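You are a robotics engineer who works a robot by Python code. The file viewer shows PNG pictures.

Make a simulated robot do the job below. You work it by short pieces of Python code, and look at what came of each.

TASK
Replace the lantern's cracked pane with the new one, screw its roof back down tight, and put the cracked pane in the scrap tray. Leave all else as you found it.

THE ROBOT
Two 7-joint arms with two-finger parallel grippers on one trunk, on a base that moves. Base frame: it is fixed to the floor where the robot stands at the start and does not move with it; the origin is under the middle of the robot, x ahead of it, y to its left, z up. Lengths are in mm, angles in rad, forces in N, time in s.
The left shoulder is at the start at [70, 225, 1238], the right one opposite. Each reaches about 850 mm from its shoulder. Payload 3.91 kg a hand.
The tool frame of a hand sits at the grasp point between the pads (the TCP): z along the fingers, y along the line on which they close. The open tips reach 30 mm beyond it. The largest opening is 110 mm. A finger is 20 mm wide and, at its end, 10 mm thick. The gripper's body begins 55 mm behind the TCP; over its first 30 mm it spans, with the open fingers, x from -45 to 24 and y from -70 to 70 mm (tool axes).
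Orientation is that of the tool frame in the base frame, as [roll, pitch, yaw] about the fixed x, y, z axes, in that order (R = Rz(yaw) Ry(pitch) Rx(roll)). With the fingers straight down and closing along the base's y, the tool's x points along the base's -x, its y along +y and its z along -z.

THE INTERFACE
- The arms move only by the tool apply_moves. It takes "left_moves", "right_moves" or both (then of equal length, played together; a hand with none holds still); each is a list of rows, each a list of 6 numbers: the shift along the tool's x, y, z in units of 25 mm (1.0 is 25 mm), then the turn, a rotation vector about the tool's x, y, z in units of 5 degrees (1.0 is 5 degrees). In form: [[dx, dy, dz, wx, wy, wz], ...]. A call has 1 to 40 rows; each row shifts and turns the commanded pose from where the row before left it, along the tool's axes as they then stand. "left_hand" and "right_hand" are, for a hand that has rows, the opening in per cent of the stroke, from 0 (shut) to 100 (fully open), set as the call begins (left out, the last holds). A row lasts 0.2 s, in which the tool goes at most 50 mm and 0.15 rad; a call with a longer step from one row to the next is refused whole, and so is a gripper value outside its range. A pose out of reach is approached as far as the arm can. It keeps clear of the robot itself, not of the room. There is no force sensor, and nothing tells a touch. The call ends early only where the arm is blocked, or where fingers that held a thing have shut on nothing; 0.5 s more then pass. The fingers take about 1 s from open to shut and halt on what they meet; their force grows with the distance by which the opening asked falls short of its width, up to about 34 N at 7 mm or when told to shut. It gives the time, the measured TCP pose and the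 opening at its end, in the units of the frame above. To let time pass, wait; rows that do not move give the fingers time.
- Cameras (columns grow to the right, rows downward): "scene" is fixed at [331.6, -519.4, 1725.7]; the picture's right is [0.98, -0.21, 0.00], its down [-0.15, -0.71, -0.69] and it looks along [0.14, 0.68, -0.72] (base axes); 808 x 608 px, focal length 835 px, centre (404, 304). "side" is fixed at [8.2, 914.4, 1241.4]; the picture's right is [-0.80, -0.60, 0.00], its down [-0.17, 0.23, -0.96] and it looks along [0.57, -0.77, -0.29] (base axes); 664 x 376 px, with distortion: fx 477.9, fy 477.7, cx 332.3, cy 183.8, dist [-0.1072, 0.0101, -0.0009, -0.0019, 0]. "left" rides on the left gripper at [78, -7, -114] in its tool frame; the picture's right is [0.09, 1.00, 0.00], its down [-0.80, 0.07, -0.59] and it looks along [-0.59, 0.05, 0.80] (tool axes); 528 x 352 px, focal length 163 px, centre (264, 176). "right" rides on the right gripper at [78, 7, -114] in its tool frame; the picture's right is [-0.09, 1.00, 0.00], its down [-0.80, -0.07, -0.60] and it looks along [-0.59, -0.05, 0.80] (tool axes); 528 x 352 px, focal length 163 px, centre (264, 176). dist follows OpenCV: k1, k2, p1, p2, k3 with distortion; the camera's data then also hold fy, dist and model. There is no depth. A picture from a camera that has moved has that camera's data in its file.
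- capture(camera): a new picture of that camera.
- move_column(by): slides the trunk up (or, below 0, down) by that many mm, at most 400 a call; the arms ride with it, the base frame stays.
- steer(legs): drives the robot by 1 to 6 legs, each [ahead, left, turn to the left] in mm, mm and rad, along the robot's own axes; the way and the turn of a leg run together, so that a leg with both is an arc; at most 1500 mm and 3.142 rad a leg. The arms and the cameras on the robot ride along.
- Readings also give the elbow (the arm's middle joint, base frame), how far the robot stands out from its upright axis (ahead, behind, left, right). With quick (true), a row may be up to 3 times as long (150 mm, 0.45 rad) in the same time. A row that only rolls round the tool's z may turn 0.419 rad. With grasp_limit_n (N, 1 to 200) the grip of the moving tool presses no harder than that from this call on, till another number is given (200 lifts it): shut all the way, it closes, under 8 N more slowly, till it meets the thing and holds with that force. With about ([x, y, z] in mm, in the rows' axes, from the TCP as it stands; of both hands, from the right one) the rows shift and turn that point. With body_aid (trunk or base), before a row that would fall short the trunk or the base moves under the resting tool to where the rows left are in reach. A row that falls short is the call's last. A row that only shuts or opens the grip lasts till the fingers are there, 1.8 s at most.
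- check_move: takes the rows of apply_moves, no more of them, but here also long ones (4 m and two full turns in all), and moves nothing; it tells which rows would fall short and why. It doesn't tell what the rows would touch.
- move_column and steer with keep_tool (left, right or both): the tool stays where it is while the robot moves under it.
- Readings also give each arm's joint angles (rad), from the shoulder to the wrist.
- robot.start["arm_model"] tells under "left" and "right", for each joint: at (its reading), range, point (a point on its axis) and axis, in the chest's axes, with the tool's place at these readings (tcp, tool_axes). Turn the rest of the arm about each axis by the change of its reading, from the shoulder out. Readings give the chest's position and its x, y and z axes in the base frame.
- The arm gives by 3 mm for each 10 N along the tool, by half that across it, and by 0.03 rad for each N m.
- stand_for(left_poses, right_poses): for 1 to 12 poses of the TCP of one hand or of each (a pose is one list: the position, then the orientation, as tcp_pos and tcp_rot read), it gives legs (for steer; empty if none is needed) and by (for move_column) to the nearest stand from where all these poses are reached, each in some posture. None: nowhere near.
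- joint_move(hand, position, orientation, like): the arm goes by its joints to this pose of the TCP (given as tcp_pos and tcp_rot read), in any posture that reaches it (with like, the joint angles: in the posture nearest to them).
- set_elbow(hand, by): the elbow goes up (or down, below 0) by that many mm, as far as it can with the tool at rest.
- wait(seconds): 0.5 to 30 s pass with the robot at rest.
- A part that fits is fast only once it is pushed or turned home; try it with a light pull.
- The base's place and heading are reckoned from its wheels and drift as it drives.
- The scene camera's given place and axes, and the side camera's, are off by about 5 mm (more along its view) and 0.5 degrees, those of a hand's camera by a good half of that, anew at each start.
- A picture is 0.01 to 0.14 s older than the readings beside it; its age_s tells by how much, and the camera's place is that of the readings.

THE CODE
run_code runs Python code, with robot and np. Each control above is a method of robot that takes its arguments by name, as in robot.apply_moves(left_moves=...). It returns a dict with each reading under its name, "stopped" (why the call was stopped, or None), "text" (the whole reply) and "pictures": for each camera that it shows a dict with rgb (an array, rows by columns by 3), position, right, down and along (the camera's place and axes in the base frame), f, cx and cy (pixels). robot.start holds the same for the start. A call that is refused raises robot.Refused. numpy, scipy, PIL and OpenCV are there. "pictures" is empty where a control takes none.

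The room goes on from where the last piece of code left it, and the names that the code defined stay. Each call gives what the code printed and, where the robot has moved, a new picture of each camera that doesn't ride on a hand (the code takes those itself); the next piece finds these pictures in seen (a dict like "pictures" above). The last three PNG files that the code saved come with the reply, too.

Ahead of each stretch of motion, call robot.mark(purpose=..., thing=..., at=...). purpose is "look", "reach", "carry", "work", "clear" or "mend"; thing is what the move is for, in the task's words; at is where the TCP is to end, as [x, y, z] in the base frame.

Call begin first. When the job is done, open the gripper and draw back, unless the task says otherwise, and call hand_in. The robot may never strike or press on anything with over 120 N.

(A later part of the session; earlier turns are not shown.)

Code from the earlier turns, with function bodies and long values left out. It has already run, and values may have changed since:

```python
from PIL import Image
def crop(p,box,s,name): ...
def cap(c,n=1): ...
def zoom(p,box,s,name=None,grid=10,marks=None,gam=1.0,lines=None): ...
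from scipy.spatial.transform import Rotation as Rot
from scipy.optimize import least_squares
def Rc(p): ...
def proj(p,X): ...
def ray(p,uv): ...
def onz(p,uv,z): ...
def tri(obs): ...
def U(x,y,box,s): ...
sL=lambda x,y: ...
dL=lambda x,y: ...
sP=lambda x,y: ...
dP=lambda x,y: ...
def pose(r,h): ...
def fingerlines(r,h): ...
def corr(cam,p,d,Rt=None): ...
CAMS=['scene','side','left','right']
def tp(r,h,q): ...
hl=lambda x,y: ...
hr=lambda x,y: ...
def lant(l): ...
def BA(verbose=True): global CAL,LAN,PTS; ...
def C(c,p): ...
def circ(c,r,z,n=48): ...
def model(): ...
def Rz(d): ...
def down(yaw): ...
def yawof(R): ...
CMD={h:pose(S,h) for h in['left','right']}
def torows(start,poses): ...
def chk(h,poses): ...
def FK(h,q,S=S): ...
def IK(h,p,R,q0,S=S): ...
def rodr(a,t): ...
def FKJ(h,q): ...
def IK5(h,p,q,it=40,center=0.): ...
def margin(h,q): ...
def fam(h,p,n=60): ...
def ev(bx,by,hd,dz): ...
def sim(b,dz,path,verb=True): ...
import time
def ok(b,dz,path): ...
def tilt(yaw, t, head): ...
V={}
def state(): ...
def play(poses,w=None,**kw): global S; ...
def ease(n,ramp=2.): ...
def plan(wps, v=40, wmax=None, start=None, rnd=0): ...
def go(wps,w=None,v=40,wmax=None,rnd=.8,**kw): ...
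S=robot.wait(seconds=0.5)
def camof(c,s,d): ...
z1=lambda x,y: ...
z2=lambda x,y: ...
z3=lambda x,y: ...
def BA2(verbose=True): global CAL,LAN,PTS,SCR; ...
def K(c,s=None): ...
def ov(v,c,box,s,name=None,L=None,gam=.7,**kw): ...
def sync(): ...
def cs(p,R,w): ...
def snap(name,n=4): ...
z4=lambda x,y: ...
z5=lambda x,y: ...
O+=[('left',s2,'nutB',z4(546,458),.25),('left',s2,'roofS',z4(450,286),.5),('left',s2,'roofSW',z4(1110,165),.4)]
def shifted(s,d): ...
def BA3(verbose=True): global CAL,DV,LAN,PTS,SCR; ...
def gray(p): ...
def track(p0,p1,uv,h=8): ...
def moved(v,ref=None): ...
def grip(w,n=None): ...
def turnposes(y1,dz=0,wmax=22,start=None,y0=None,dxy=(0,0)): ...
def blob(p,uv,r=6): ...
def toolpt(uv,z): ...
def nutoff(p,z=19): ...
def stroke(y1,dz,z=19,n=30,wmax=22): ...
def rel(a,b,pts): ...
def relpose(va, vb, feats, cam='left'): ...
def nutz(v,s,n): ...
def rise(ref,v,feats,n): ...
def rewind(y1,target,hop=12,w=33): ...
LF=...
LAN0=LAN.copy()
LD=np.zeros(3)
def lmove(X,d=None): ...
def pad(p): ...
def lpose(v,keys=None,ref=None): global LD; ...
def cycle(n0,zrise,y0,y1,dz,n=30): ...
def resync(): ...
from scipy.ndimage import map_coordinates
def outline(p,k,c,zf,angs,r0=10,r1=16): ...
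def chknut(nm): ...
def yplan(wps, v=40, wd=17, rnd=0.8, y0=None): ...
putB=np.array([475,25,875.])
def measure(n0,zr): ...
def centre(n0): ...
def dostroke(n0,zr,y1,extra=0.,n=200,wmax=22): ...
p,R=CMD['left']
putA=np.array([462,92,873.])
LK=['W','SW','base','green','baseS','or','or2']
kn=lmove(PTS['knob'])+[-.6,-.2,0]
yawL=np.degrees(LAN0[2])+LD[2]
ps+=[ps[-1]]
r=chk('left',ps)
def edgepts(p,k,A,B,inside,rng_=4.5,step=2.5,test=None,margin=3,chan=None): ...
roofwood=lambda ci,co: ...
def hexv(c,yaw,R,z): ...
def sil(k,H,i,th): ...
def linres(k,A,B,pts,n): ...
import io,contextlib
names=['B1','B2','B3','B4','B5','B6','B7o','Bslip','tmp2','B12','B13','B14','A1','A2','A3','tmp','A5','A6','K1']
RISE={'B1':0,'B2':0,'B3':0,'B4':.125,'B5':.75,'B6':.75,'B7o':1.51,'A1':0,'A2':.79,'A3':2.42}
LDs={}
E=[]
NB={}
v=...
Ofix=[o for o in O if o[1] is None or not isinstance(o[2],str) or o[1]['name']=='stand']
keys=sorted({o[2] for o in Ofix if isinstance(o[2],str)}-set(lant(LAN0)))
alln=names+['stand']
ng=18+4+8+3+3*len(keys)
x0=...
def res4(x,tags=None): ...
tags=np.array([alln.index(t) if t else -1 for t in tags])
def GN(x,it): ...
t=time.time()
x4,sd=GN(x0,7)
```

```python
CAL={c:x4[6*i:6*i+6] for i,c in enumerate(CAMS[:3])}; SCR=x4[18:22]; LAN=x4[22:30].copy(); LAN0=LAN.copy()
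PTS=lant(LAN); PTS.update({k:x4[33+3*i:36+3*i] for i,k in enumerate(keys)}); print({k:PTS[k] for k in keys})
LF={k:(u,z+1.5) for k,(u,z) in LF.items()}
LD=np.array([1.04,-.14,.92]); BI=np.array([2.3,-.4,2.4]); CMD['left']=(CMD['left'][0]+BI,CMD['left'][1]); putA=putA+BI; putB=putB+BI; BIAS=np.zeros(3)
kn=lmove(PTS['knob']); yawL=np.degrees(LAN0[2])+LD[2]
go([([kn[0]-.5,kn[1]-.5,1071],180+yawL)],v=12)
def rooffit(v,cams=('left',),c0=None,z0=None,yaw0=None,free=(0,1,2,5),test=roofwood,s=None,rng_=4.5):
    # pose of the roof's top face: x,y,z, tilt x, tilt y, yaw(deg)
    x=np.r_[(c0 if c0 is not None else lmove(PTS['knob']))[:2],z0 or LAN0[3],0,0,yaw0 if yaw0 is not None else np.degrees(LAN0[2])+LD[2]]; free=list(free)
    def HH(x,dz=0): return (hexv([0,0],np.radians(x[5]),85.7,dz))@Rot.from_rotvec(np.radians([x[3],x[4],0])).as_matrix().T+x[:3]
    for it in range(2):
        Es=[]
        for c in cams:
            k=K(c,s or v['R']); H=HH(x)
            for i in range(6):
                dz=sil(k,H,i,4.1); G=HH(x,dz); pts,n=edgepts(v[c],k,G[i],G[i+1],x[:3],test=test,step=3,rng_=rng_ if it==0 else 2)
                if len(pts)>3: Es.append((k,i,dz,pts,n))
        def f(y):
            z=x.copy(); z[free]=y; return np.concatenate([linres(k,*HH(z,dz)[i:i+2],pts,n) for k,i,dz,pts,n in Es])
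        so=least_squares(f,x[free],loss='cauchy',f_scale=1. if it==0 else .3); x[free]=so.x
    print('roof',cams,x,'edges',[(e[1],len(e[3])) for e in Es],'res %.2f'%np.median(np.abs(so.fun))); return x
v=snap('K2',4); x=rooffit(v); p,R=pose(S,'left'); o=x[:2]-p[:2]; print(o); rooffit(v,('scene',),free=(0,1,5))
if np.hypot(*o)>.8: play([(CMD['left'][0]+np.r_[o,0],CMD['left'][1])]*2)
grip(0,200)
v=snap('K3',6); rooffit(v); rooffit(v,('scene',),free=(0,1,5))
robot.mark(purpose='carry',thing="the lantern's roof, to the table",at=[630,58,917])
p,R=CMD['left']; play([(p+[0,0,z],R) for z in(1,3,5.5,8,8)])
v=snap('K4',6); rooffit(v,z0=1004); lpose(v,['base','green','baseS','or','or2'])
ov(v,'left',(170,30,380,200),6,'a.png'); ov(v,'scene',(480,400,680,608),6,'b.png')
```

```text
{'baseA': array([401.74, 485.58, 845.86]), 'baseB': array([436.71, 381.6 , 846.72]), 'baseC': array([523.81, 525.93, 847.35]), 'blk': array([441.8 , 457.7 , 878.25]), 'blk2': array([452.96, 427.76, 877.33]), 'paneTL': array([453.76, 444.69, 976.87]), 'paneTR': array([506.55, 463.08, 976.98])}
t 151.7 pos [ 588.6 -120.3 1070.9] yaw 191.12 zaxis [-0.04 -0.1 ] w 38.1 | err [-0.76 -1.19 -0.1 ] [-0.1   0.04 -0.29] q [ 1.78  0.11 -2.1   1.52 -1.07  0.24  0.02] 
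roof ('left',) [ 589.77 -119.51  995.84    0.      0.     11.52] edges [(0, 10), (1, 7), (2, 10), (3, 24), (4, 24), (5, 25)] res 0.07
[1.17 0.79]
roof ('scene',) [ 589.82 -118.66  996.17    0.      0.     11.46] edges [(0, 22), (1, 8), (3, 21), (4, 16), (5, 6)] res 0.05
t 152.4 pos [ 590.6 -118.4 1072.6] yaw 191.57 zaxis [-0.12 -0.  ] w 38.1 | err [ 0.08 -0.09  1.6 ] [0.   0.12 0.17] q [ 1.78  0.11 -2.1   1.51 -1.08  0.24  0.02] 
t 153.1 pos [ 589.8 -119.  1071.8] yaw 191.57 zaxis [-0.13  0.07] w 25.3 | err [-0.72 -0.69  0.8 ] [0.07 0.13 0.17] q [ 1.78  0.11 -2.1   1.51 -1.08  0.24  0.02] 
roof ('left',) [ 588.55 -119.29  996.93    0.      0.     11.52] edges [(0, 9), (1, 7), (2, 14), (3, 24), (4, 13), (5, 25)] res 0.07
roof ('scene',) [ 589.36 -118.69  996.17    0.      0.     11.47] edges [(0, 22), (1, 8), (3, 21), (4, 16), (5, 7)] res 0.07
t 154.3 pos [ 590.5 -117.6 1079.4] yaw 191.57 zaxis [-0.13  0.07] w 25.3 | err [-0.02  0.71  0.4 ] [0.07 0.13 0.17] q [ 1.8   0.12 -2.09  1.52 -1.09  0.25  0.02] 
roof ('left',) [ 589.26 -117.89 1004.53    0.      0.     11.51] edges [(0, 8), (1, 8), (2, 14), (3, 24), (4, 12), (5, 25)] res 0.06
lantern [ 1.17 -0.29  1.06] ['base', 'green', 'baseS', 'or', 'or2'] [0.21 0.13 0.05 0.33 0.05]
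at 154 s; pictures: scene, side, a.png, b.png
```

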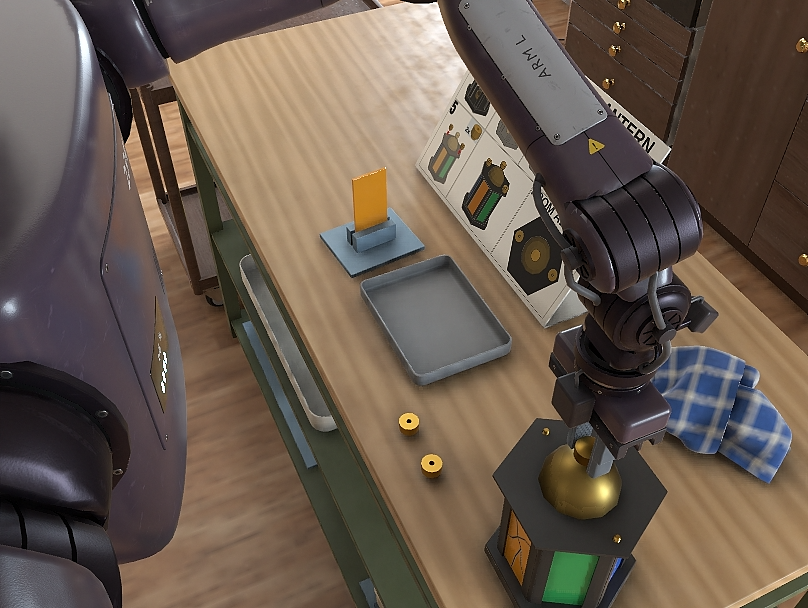

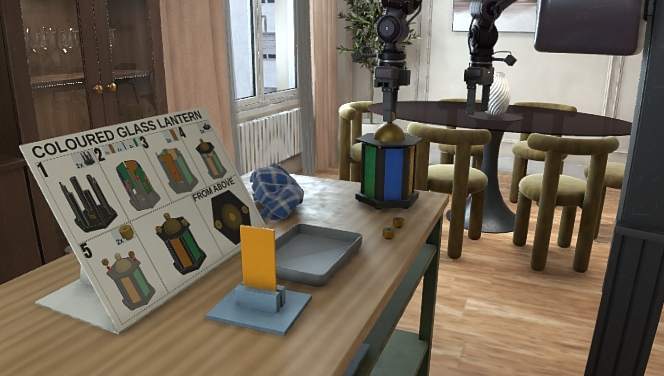

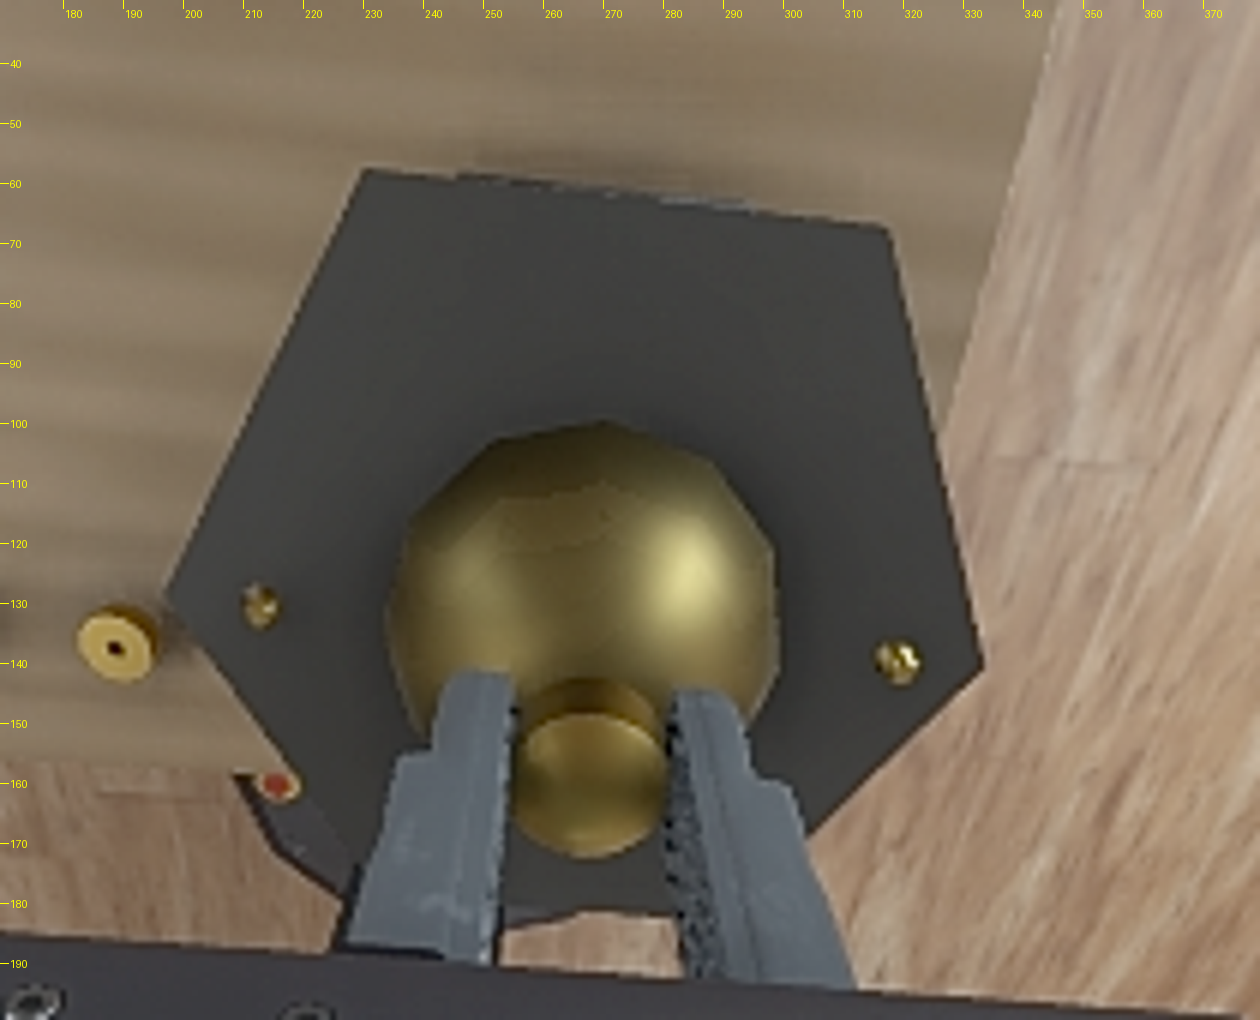

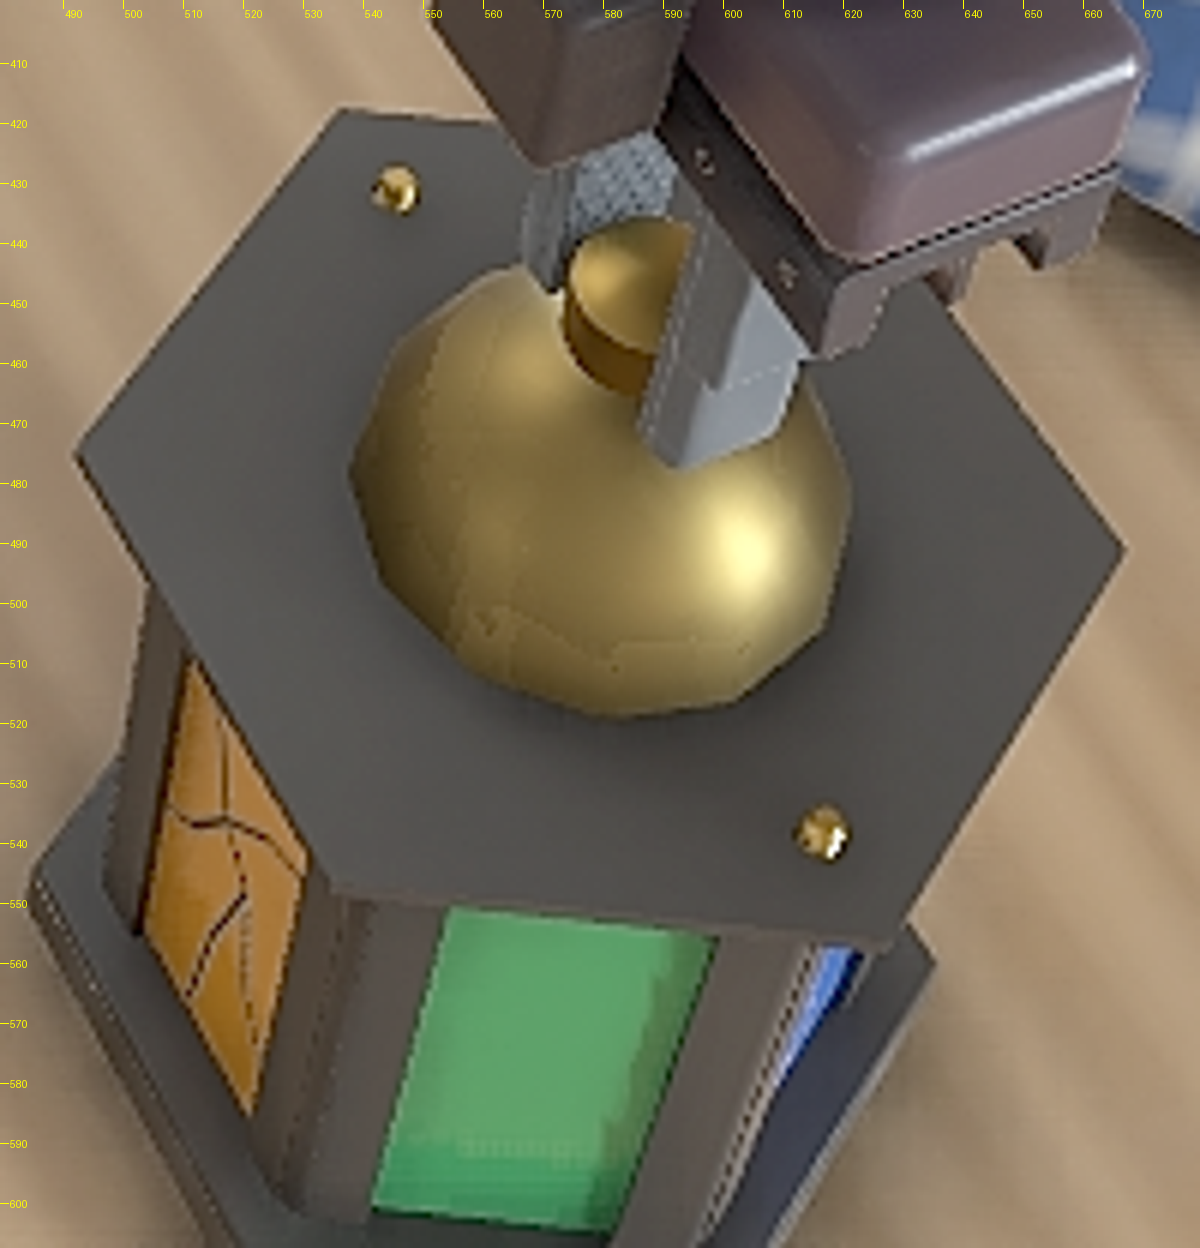

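```python
p,R=CMD['left']; play([(p+[0,0,z],R) for z in(2.5,6,10,13.5,14)])
v=snap('K5',8); rooffit(v,z0=1018); lpose(v,['base','green','baseS','or','or2'])
ov(v,'left',(170,30,380,200),6,'a.png'); ov(v,'scene',(480,390,680,608),6,'b.png')
assert np.abs(LD-[1.1,-.25,1]).max()<1
p,R=CMD['left']; y=180+yawL; putR=np.array([630,60,916.5])
ps=yplan([(p+[0,0,25],y,15),([630,60,1118],y),([630,60,1060],y,30),([630,60,945],y),(putR,y,8)],wd=7.5,rnd=.6); ps+=[ps[-1]]
r=chk('left',ps)
if 'every' in r['text']:
    play(ps); v=snap('Rput',8); rooffit(v,c0=putR,z0=S['left_tcp_pos'][2]-75)
    ov(v,'scene',(480,410,680,608),7,'c.png')
```

```text
t 155.5 pos [ 590.3 -117.6 1092.1] yaw 191.46 zaxis [-0.13  0.07] w 25.3 | err [-0.22  0.71 -0.9 ] [0.07 0.13 0.06] q [ 1.82  0.13 -2.07  1.53 -1.11  0.27  0.02] 
roof ('left',) [ 589.04 -117.89 1017.23    0.      0.     11.42] edges [(0, 9), (1, 9), (2, 14), (3, 24), (4, 15), (5, 25)] res 0.07
lantern [ 1.26 -0.43  0.94] ['base', 'green', 'baseS', 'or', 'or2'] [0.31 0.13 0.1  0.32 0.05]
every row is in reach
t 159.2 pos [629.7  60.6 919.5] yaw 191.57 zaxis [-0.24  0.04] w 25.3 | err [-0.3  0.6  3. ] [0.04 0.24 0.17] q [ 1.44  0.42 -2.18  1.24 -0.9   0.09 -0.49] 
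roof ('left',) [628.38  60.24 844.79   0.     0.    11.48] edges [(0, 19), (1, 10), (2, 12), (3, 22), (5, 20)] res 0.05
at 159 s; pictures: scene, side, a.png, b.png, c.png
```

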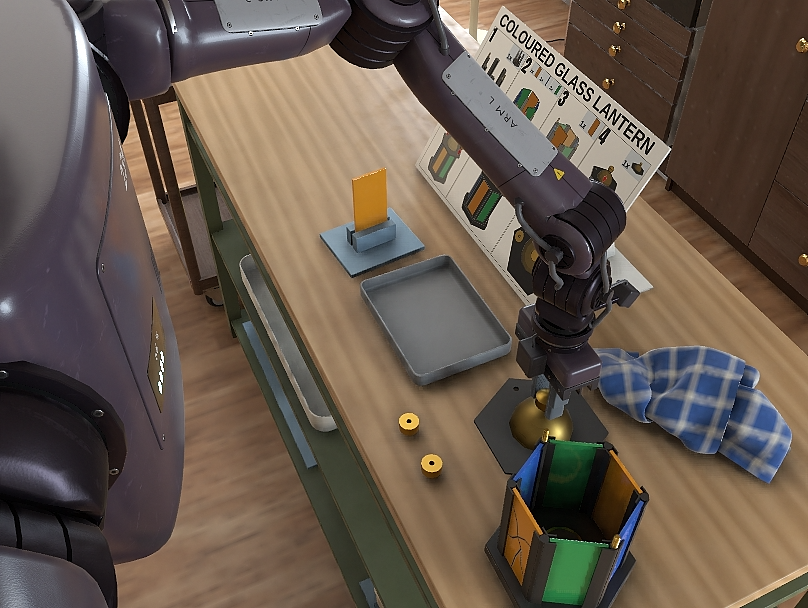

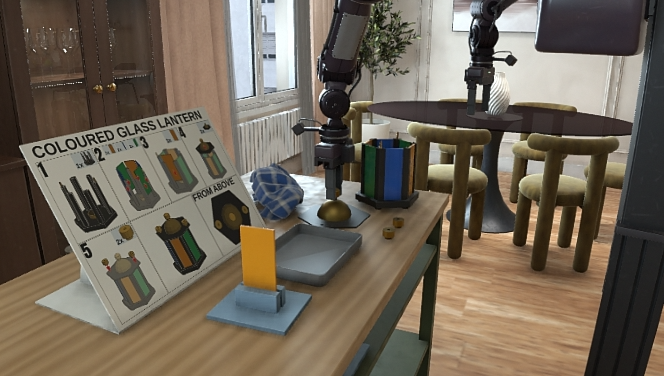

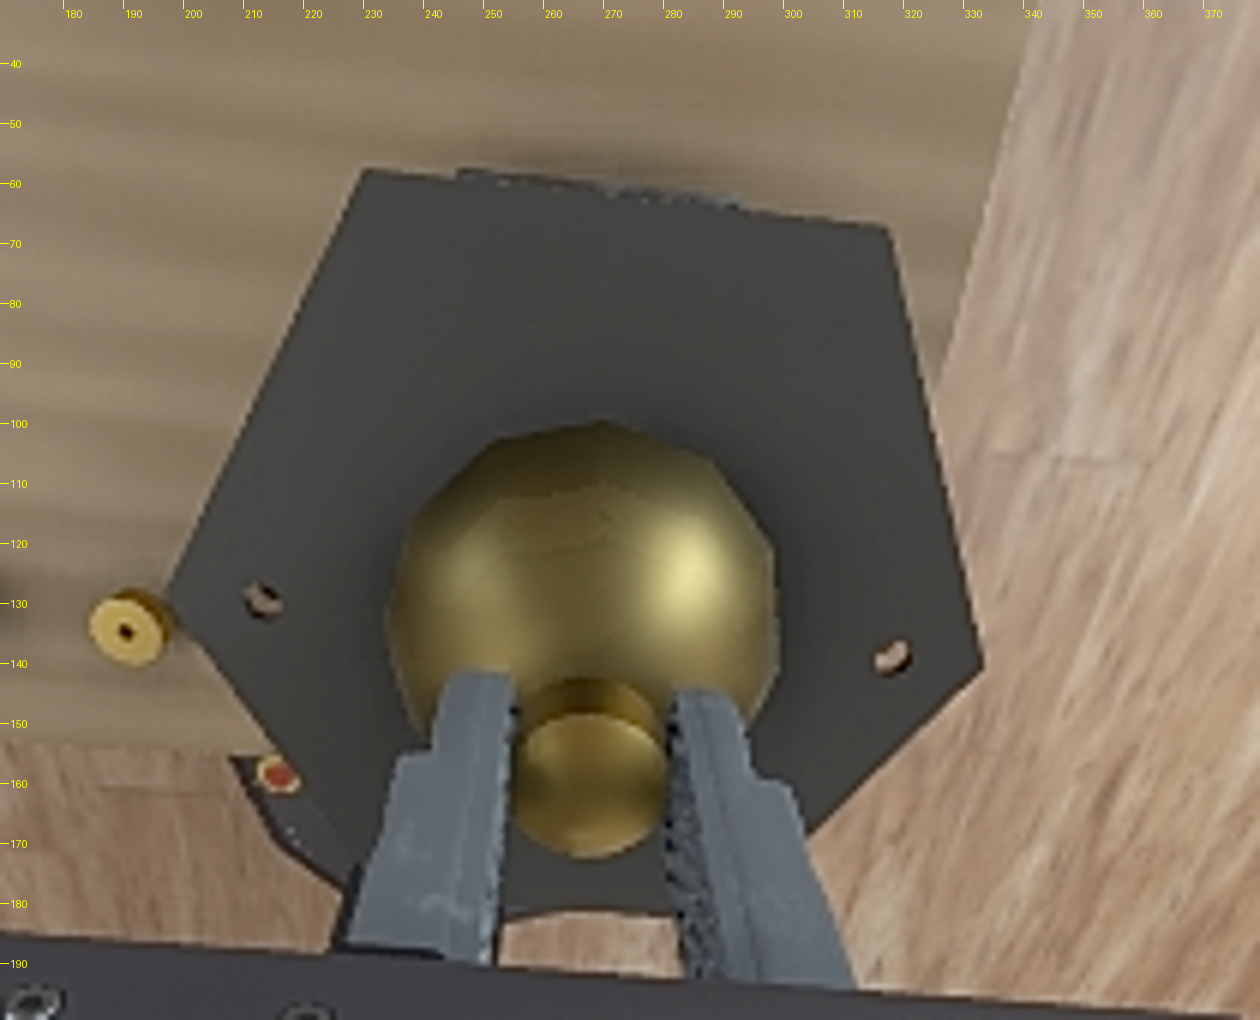

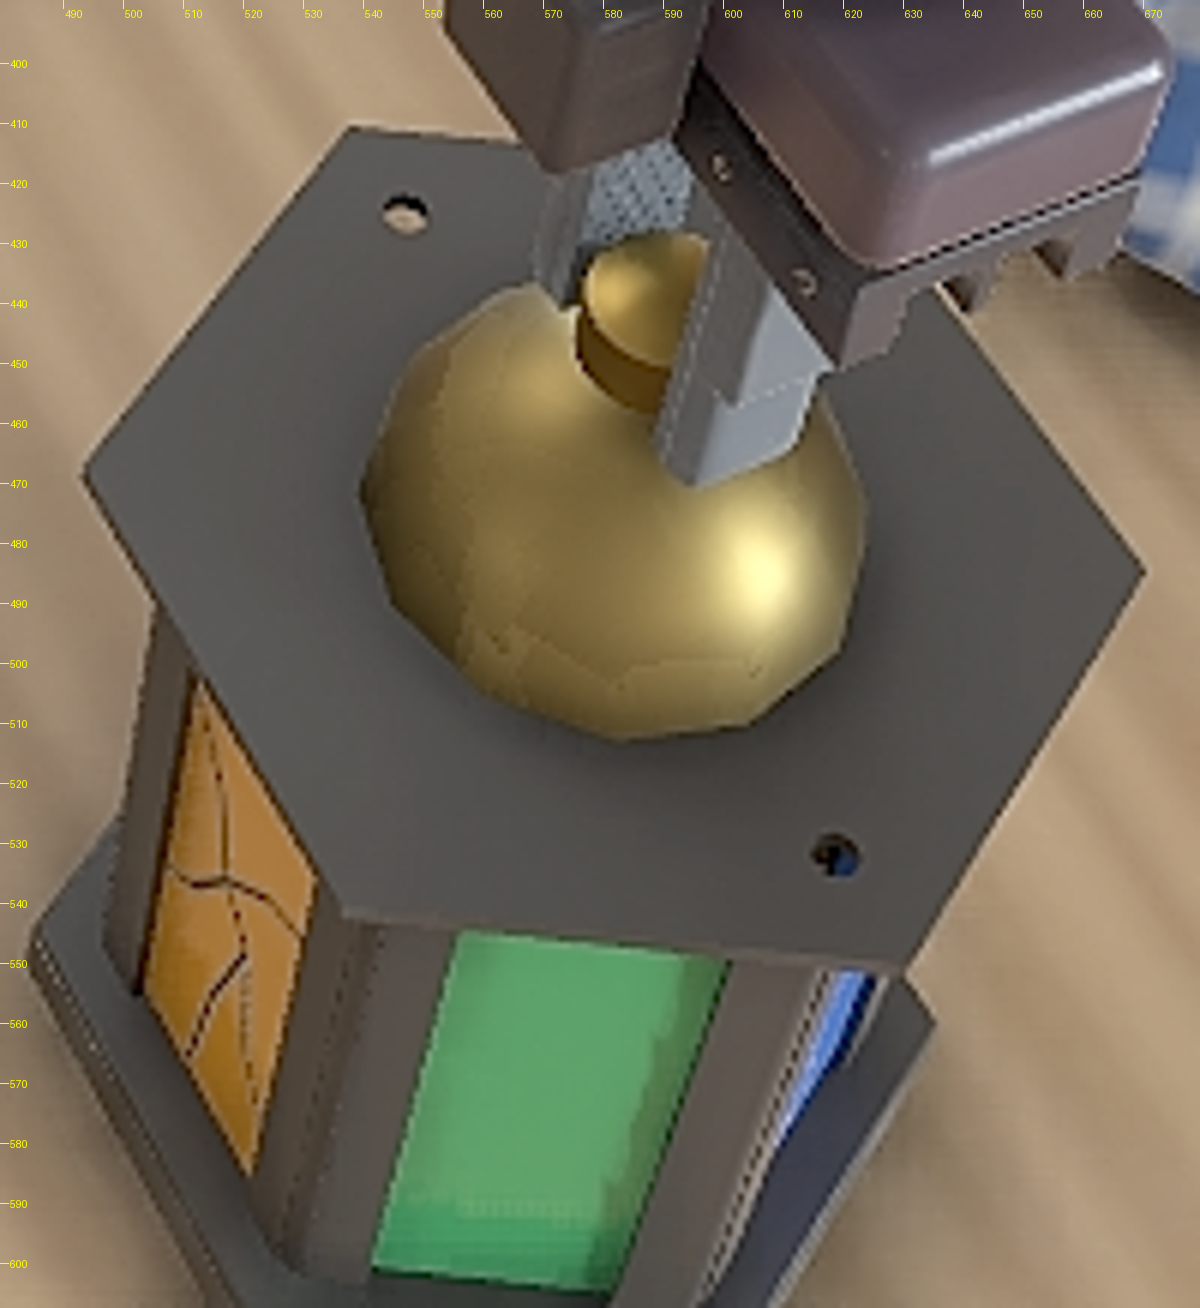

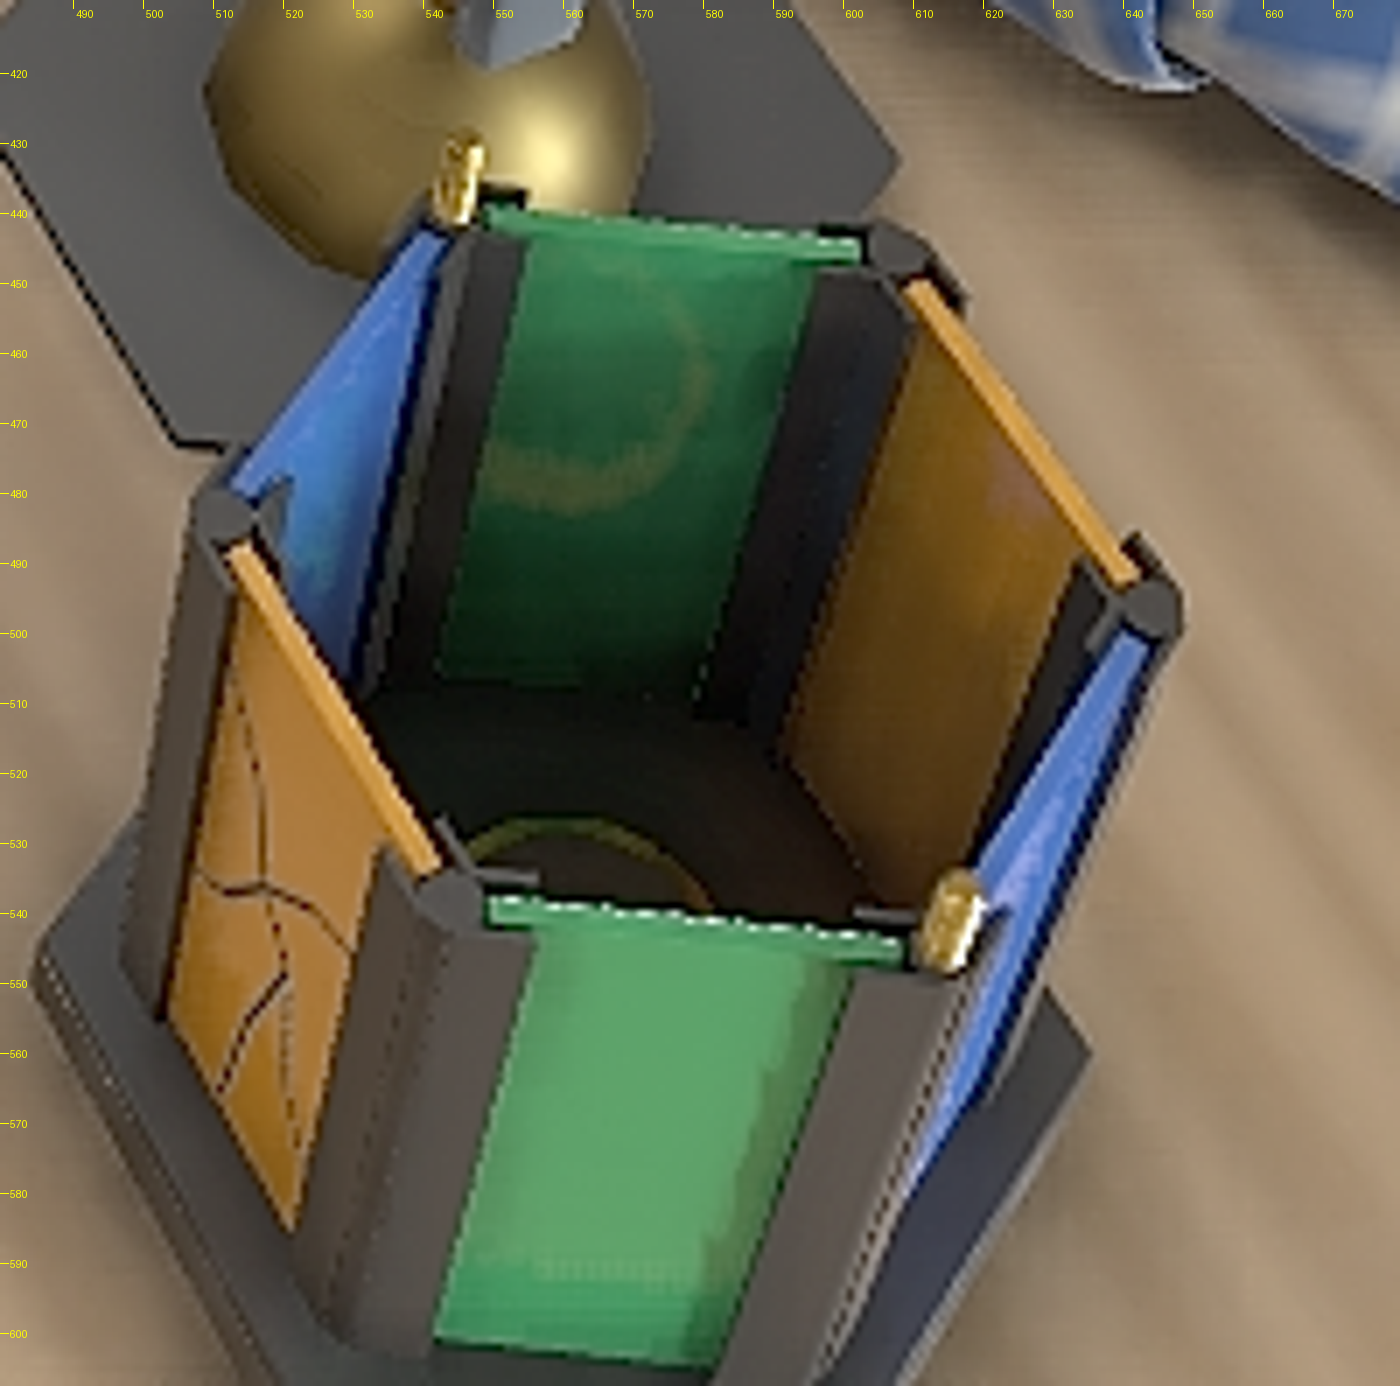

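```python
z7=lambda x,y:U(x,y,(480,410),7)
def L2W(x,y,z): return lmove(np.r_[LAN0[:2],0]+Rz(np.degrees(LAN0[2]))@np.array([x,y,z],float))
def W2L(X): return Rz(-np.degrees(LAN0[2])-LD[2])@(np.array(X)-np.r_[LAN0[:2]+LD[:2],0])
LD=np.array([1.05,-.25,.95])
for nm,a in[('cr N',(237,548)),('cr S',(433,870)),('or N',(913,283)),('or S',(1130,581)),('gr W',(490,910)),('gr E',(901,950))]: print(nm,W2L(onz(K('scene'),z7(*a),991.5)))
pc=L2W(-57,0,0); print(pc)
robot.mark(purpose='clear',thing="the lantern's roof, on the table",at=[630,60,960])
grip(36)
v=snap('Rput2',4); roofT=rooffit(v,c0=putR,z0=844.5); roofTs=rooffit(v,('scene',),c0=putR,z0=844.5,free=(0,1,5))
robot.mark(purpose='reach',thing="the cracked pane",at=[pc[0],pc[1],996])
ps=yplan([([630,60,955],190,20),([620,50,1070],165),([pc[0],pc[1],1075],104),([pc[0],pc[1],1036],90+yawL,18)],wd=8); ps+=[ps[-1]]
r=chk('left',ps)
if 'every' in r['text']:
    play(ps); v=snap('P1',8)
    def panebox(x=-57,t=4,w=56,z=991.5): return np.array([L2W(x+a*t/2,b*w/2,z) for a,b in[(1,1),(1,-1),(-1,-1),(-1,1),(1,1)]])
    zoom(v['left'],(170,60,330,200),8,'a.png',gam=.7,lines=[proj(K('left',S),panebox())],marks=[proj(K('left',S),L2W(0,s*65.74,1009)) for s in(1,-1)])
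    ov(v,'scene',(480,410,680,608),6,'b.png',[panebox()])
```

```text
cr N [-57.25  27.54 991.5 ]
cr S [-56.75 -27.74 991.5 ]
or N [ 56.35  27.48 991.5 ]
or S [ 56.9  -27.66 991.5 ]
gr W [-52.61 -36.05 991.5 ]
gr E [ -4.42 -63.31 991.5 ]
[ 534.   -130.02    0.  ]
t 160.4 pos [630.2  61.1 916.2] yaw 191.63 zaxis [ 0.36 -0.02] w 36.4 | err [ 0.2  1.1 -0.3] [-0.02 -0.36  0.23] q [ 1.44  0.42 -2.18  1.24 -0.89  0.07 -0.49] 
roof ('left',) [628.92  60.71 844.28   0.     0.    11.55] edges [(0, 16), (1, 14), (2, 9), (3, 22), (5, 20)] res 0.05
roof ('scene',) [628.29  60.36 844.5    0.     0.    11.44] edges [(0, 17), (1, 19), (4, 9), (5, 4)] res 0.04
every row is in reach
t 164.6 pos [ 533.8 -129.6 1036.2] yaw 101.16 zaxis [ 0.01 -0.23] w 36.4 | err [-0.2   0.42  0.2 ] [-0.23 -0.01 -0.24] q [ 1.78  0.08 -2.17  1.67 -0.97  0.15 -1.38]
at 165 s; pictures: scene, side, a.png, b.png
```

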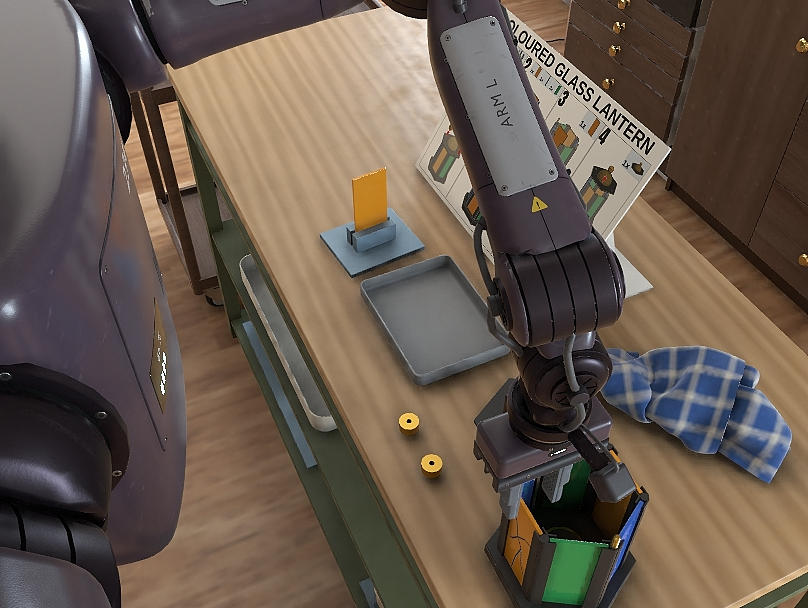

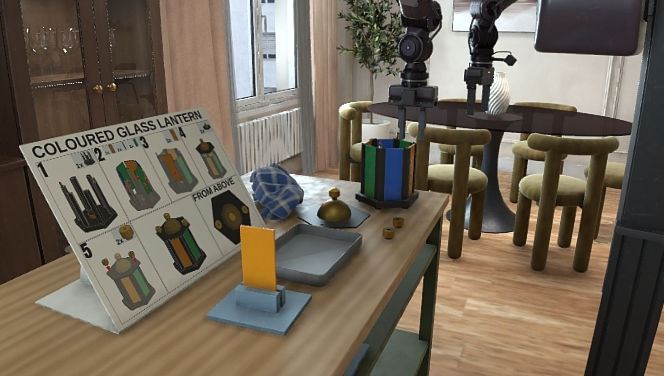

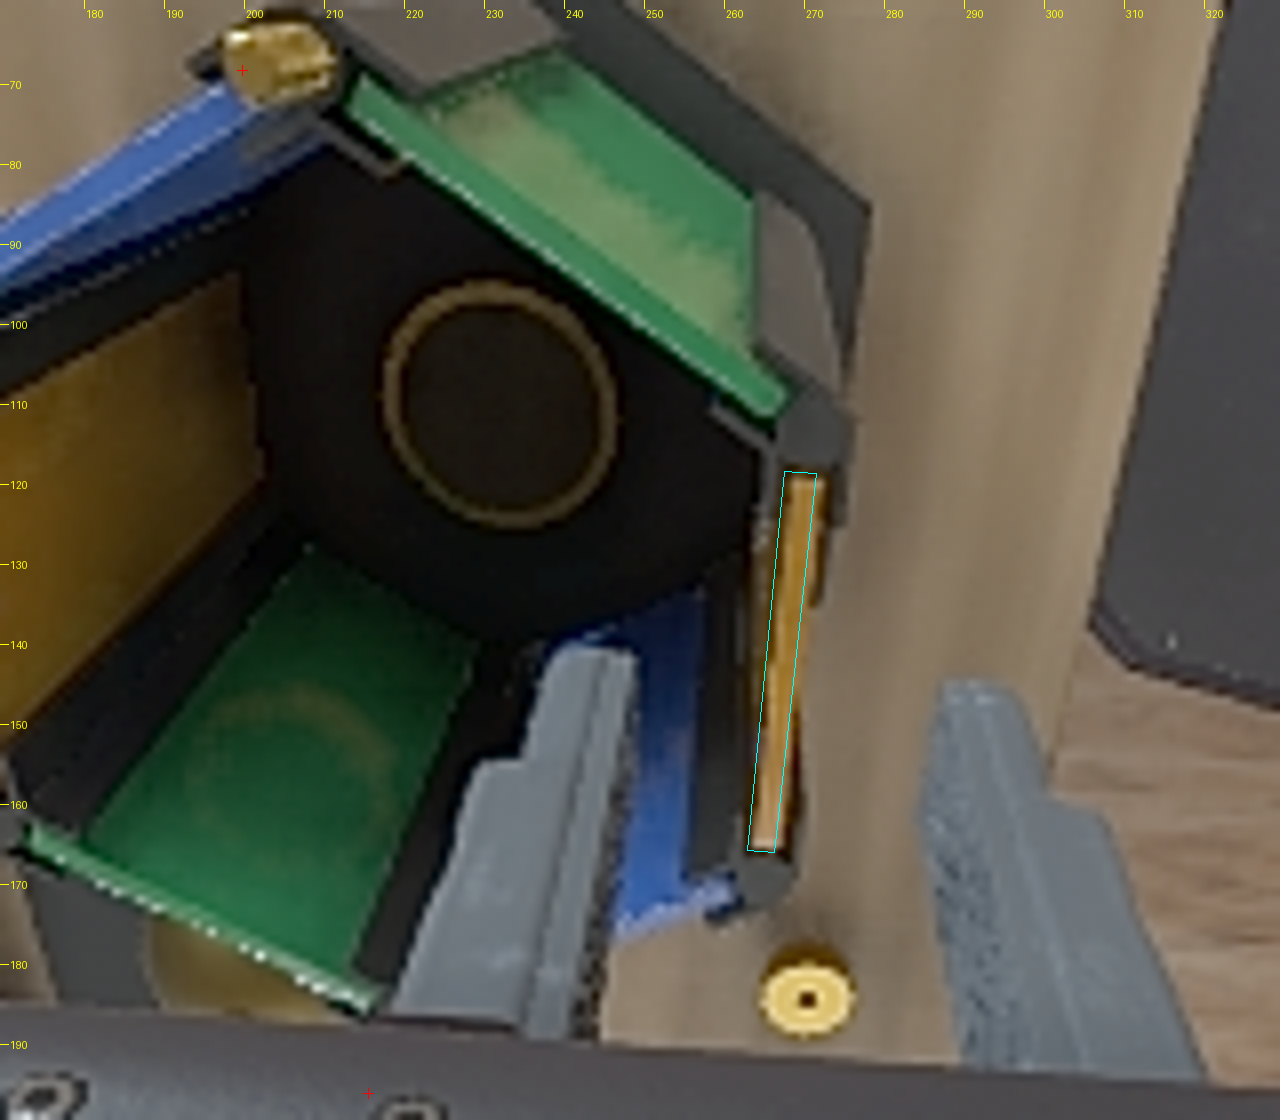

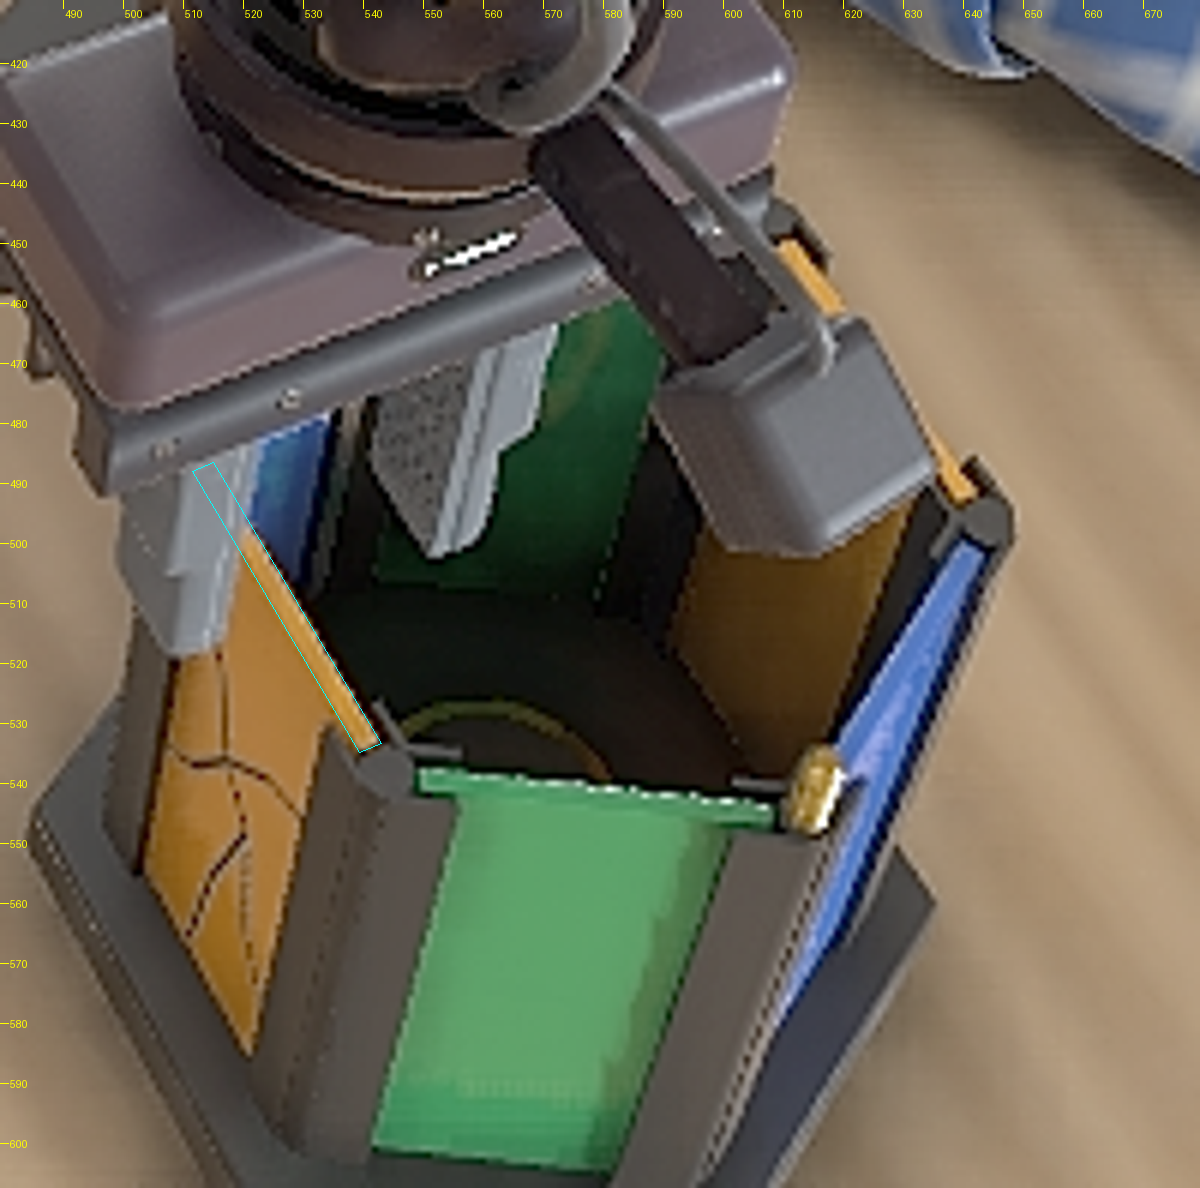

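```python
go([([pc[0],pc[1],997],90+yawL)],w=20,v=14)
v=snap('P2',8)
def orangeline(p,k,xs,zf,f=lambda x,y,z:np.array([x,y,z]),yr=7):
    a=p['rgb'].astype(float); ch=a[...,0]-a[...,2]; out=[]
    for x in xs:
        ys=np.arange(-yr,yr,.1); uv=proj(k,np.array([f(x,y,zf) for y in ys])); g=map_coordinates(ch,[uv[:,1],uv[:,0]],order=1); m=g>.75*g.max(); out.append((x,ys[m].min(),ys[m].max(),g.max()))
    return np.array(out)
kt=K('left',cs([0,0,0],np.eye(3),0)); zt=S['left_tcp_pos'][2]-991.5
print(orangeline(v['left'],kt,[-24,-15,0,15,24],zt))
zoom(v['left'],(210,100,330,200),10,'a.png',gam=.7,lines=[proj(kt,np.array([[a*28,b*2,zt] for a,b in[(1,1),(1,-1),(-1,-1),(-1,1),(1,1)]]))])
```

```text
t 165.9 pos [ 534.8 -129.9  996.8] yaw 101.16 zaxis [-0.11 -0.2 ] w 20.2 | err [ 0.8   0.12 -0.2 ] [-0.2   0.11 -0.24] q [ 1.69  0.04 -2.22  1.59 -0.92  0.11 -1.41] 
[[-24.    -0.6    2.6   41.13]
 [-15.    -1.     2.4   44.37]
 [  0.    -0.7    2.7   67.62]
 [ 15.    -0.6    2.4   91.51]
 [ 24.    -0.6    2.1   88.98]]
at 166 s; pictures: scene, side, a.png
```

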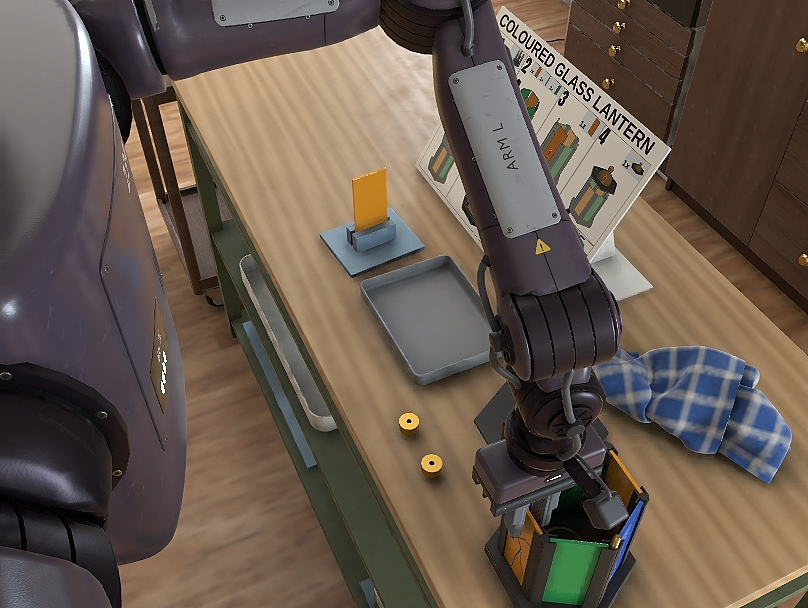

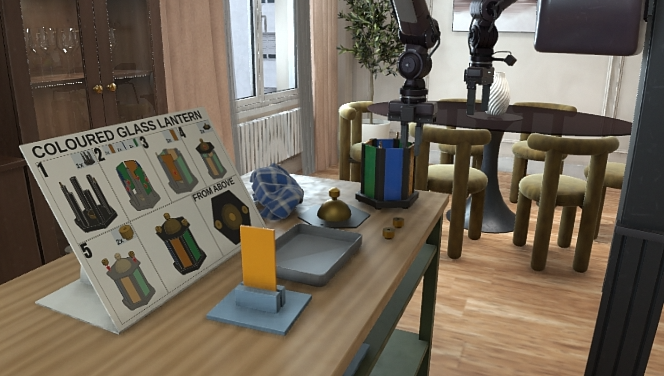

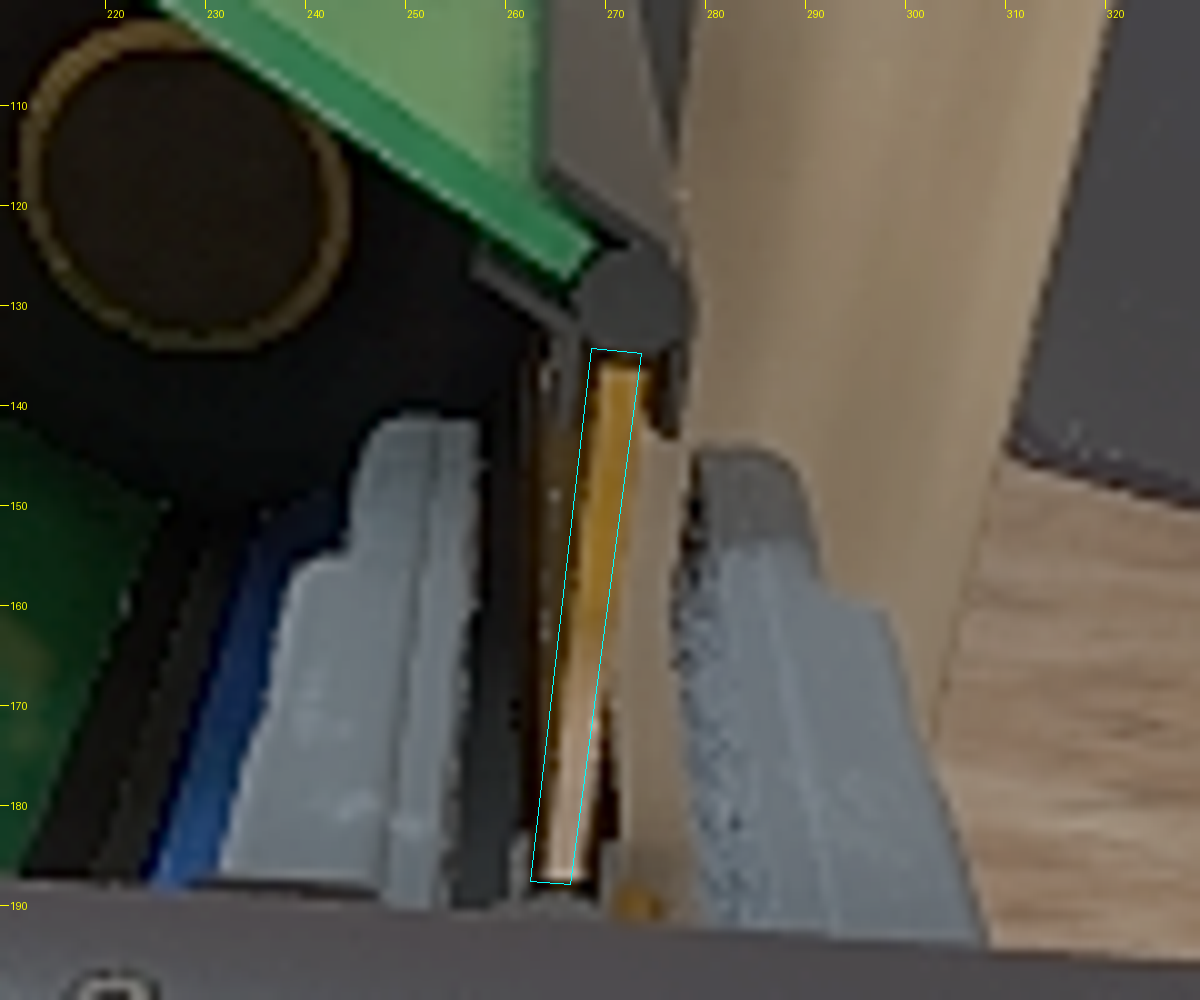

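```python
LB=['base','green','baseS']
grip(0,20)
v=snap('P3',4)
robot.mark(purpose='carry',thing="the cracked pane, out of the lantern and to the scrap tray",at=[520,220,870])
p,R=CMD['left']; play([(p+[0,0,z],R) for z in(2,7,14,22,28,30)])
v=snap('P4',6); lpose(v,LB)
tr=track(V['P3']['left'],v['left'],(271,137),4); print(tr)
if np.abs(LD-[1.1,-.25,1]).max()<1 and S['left_tcp_pos'][2]>1024:
    go([(p+[0,0,118],90+yawL)],v=12)
    v=snap('P5',8); lpose(v,LB)
Image.fromarray(np.hstack([zoom(V[k]['left'],(235,85,305,195),8,gam=.7) for k in('P3','P4','P5') if k in V])).save('a.png')
ov(v,'scene',(480,410,680,608),6,'b.png')
```

```text
t 167.7 pos [ 534.4 -130.1  997.3] yaw 101.45 zaxis [ 0.12 -0.15] w 3.2 | err [ 0.4  -0.08  0.3 ] [-0.15 -0.12  0.05] q [ 1.69  0.04 -2.22  1.59 -0.93  0.1  -1.4 ] 
t 169.2 pos [ 534.8 -130.1 1027. ] yaw 101.45 zaxis [-0.01 -0.12] w 3.2 | err [ 0.8  -0.08  0.  ] [-0.12  0.01  0.05] q [ 1.75  0.07 -2.17  1.65 -0.96  0.13 -1.38] 
lantern [ 1.36 -0.35  0.9 ] ['base', 'green', 'baseS'] [0.38 0.11 0.06]
[ -0.6  -12.96   0.87]
t 171.3 pos [ 533.5 -129.8 1116.6] yaw 101.56 zaxis [ 0.1  -0.33] w 3.2 | err [-0.5   0.22  1.6 ] [-0.33 -0.1   0.16] q [ 1.94  0.14 -2.07  1.77 -1.06  0.27 -1.34] 
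lantern [ 1.33 -0.39  0.92] ['base', 'green', 'baseS'] [0.35 0.1  0.06]
at 171 s; pictures: scene, side, a.png, b.png
```

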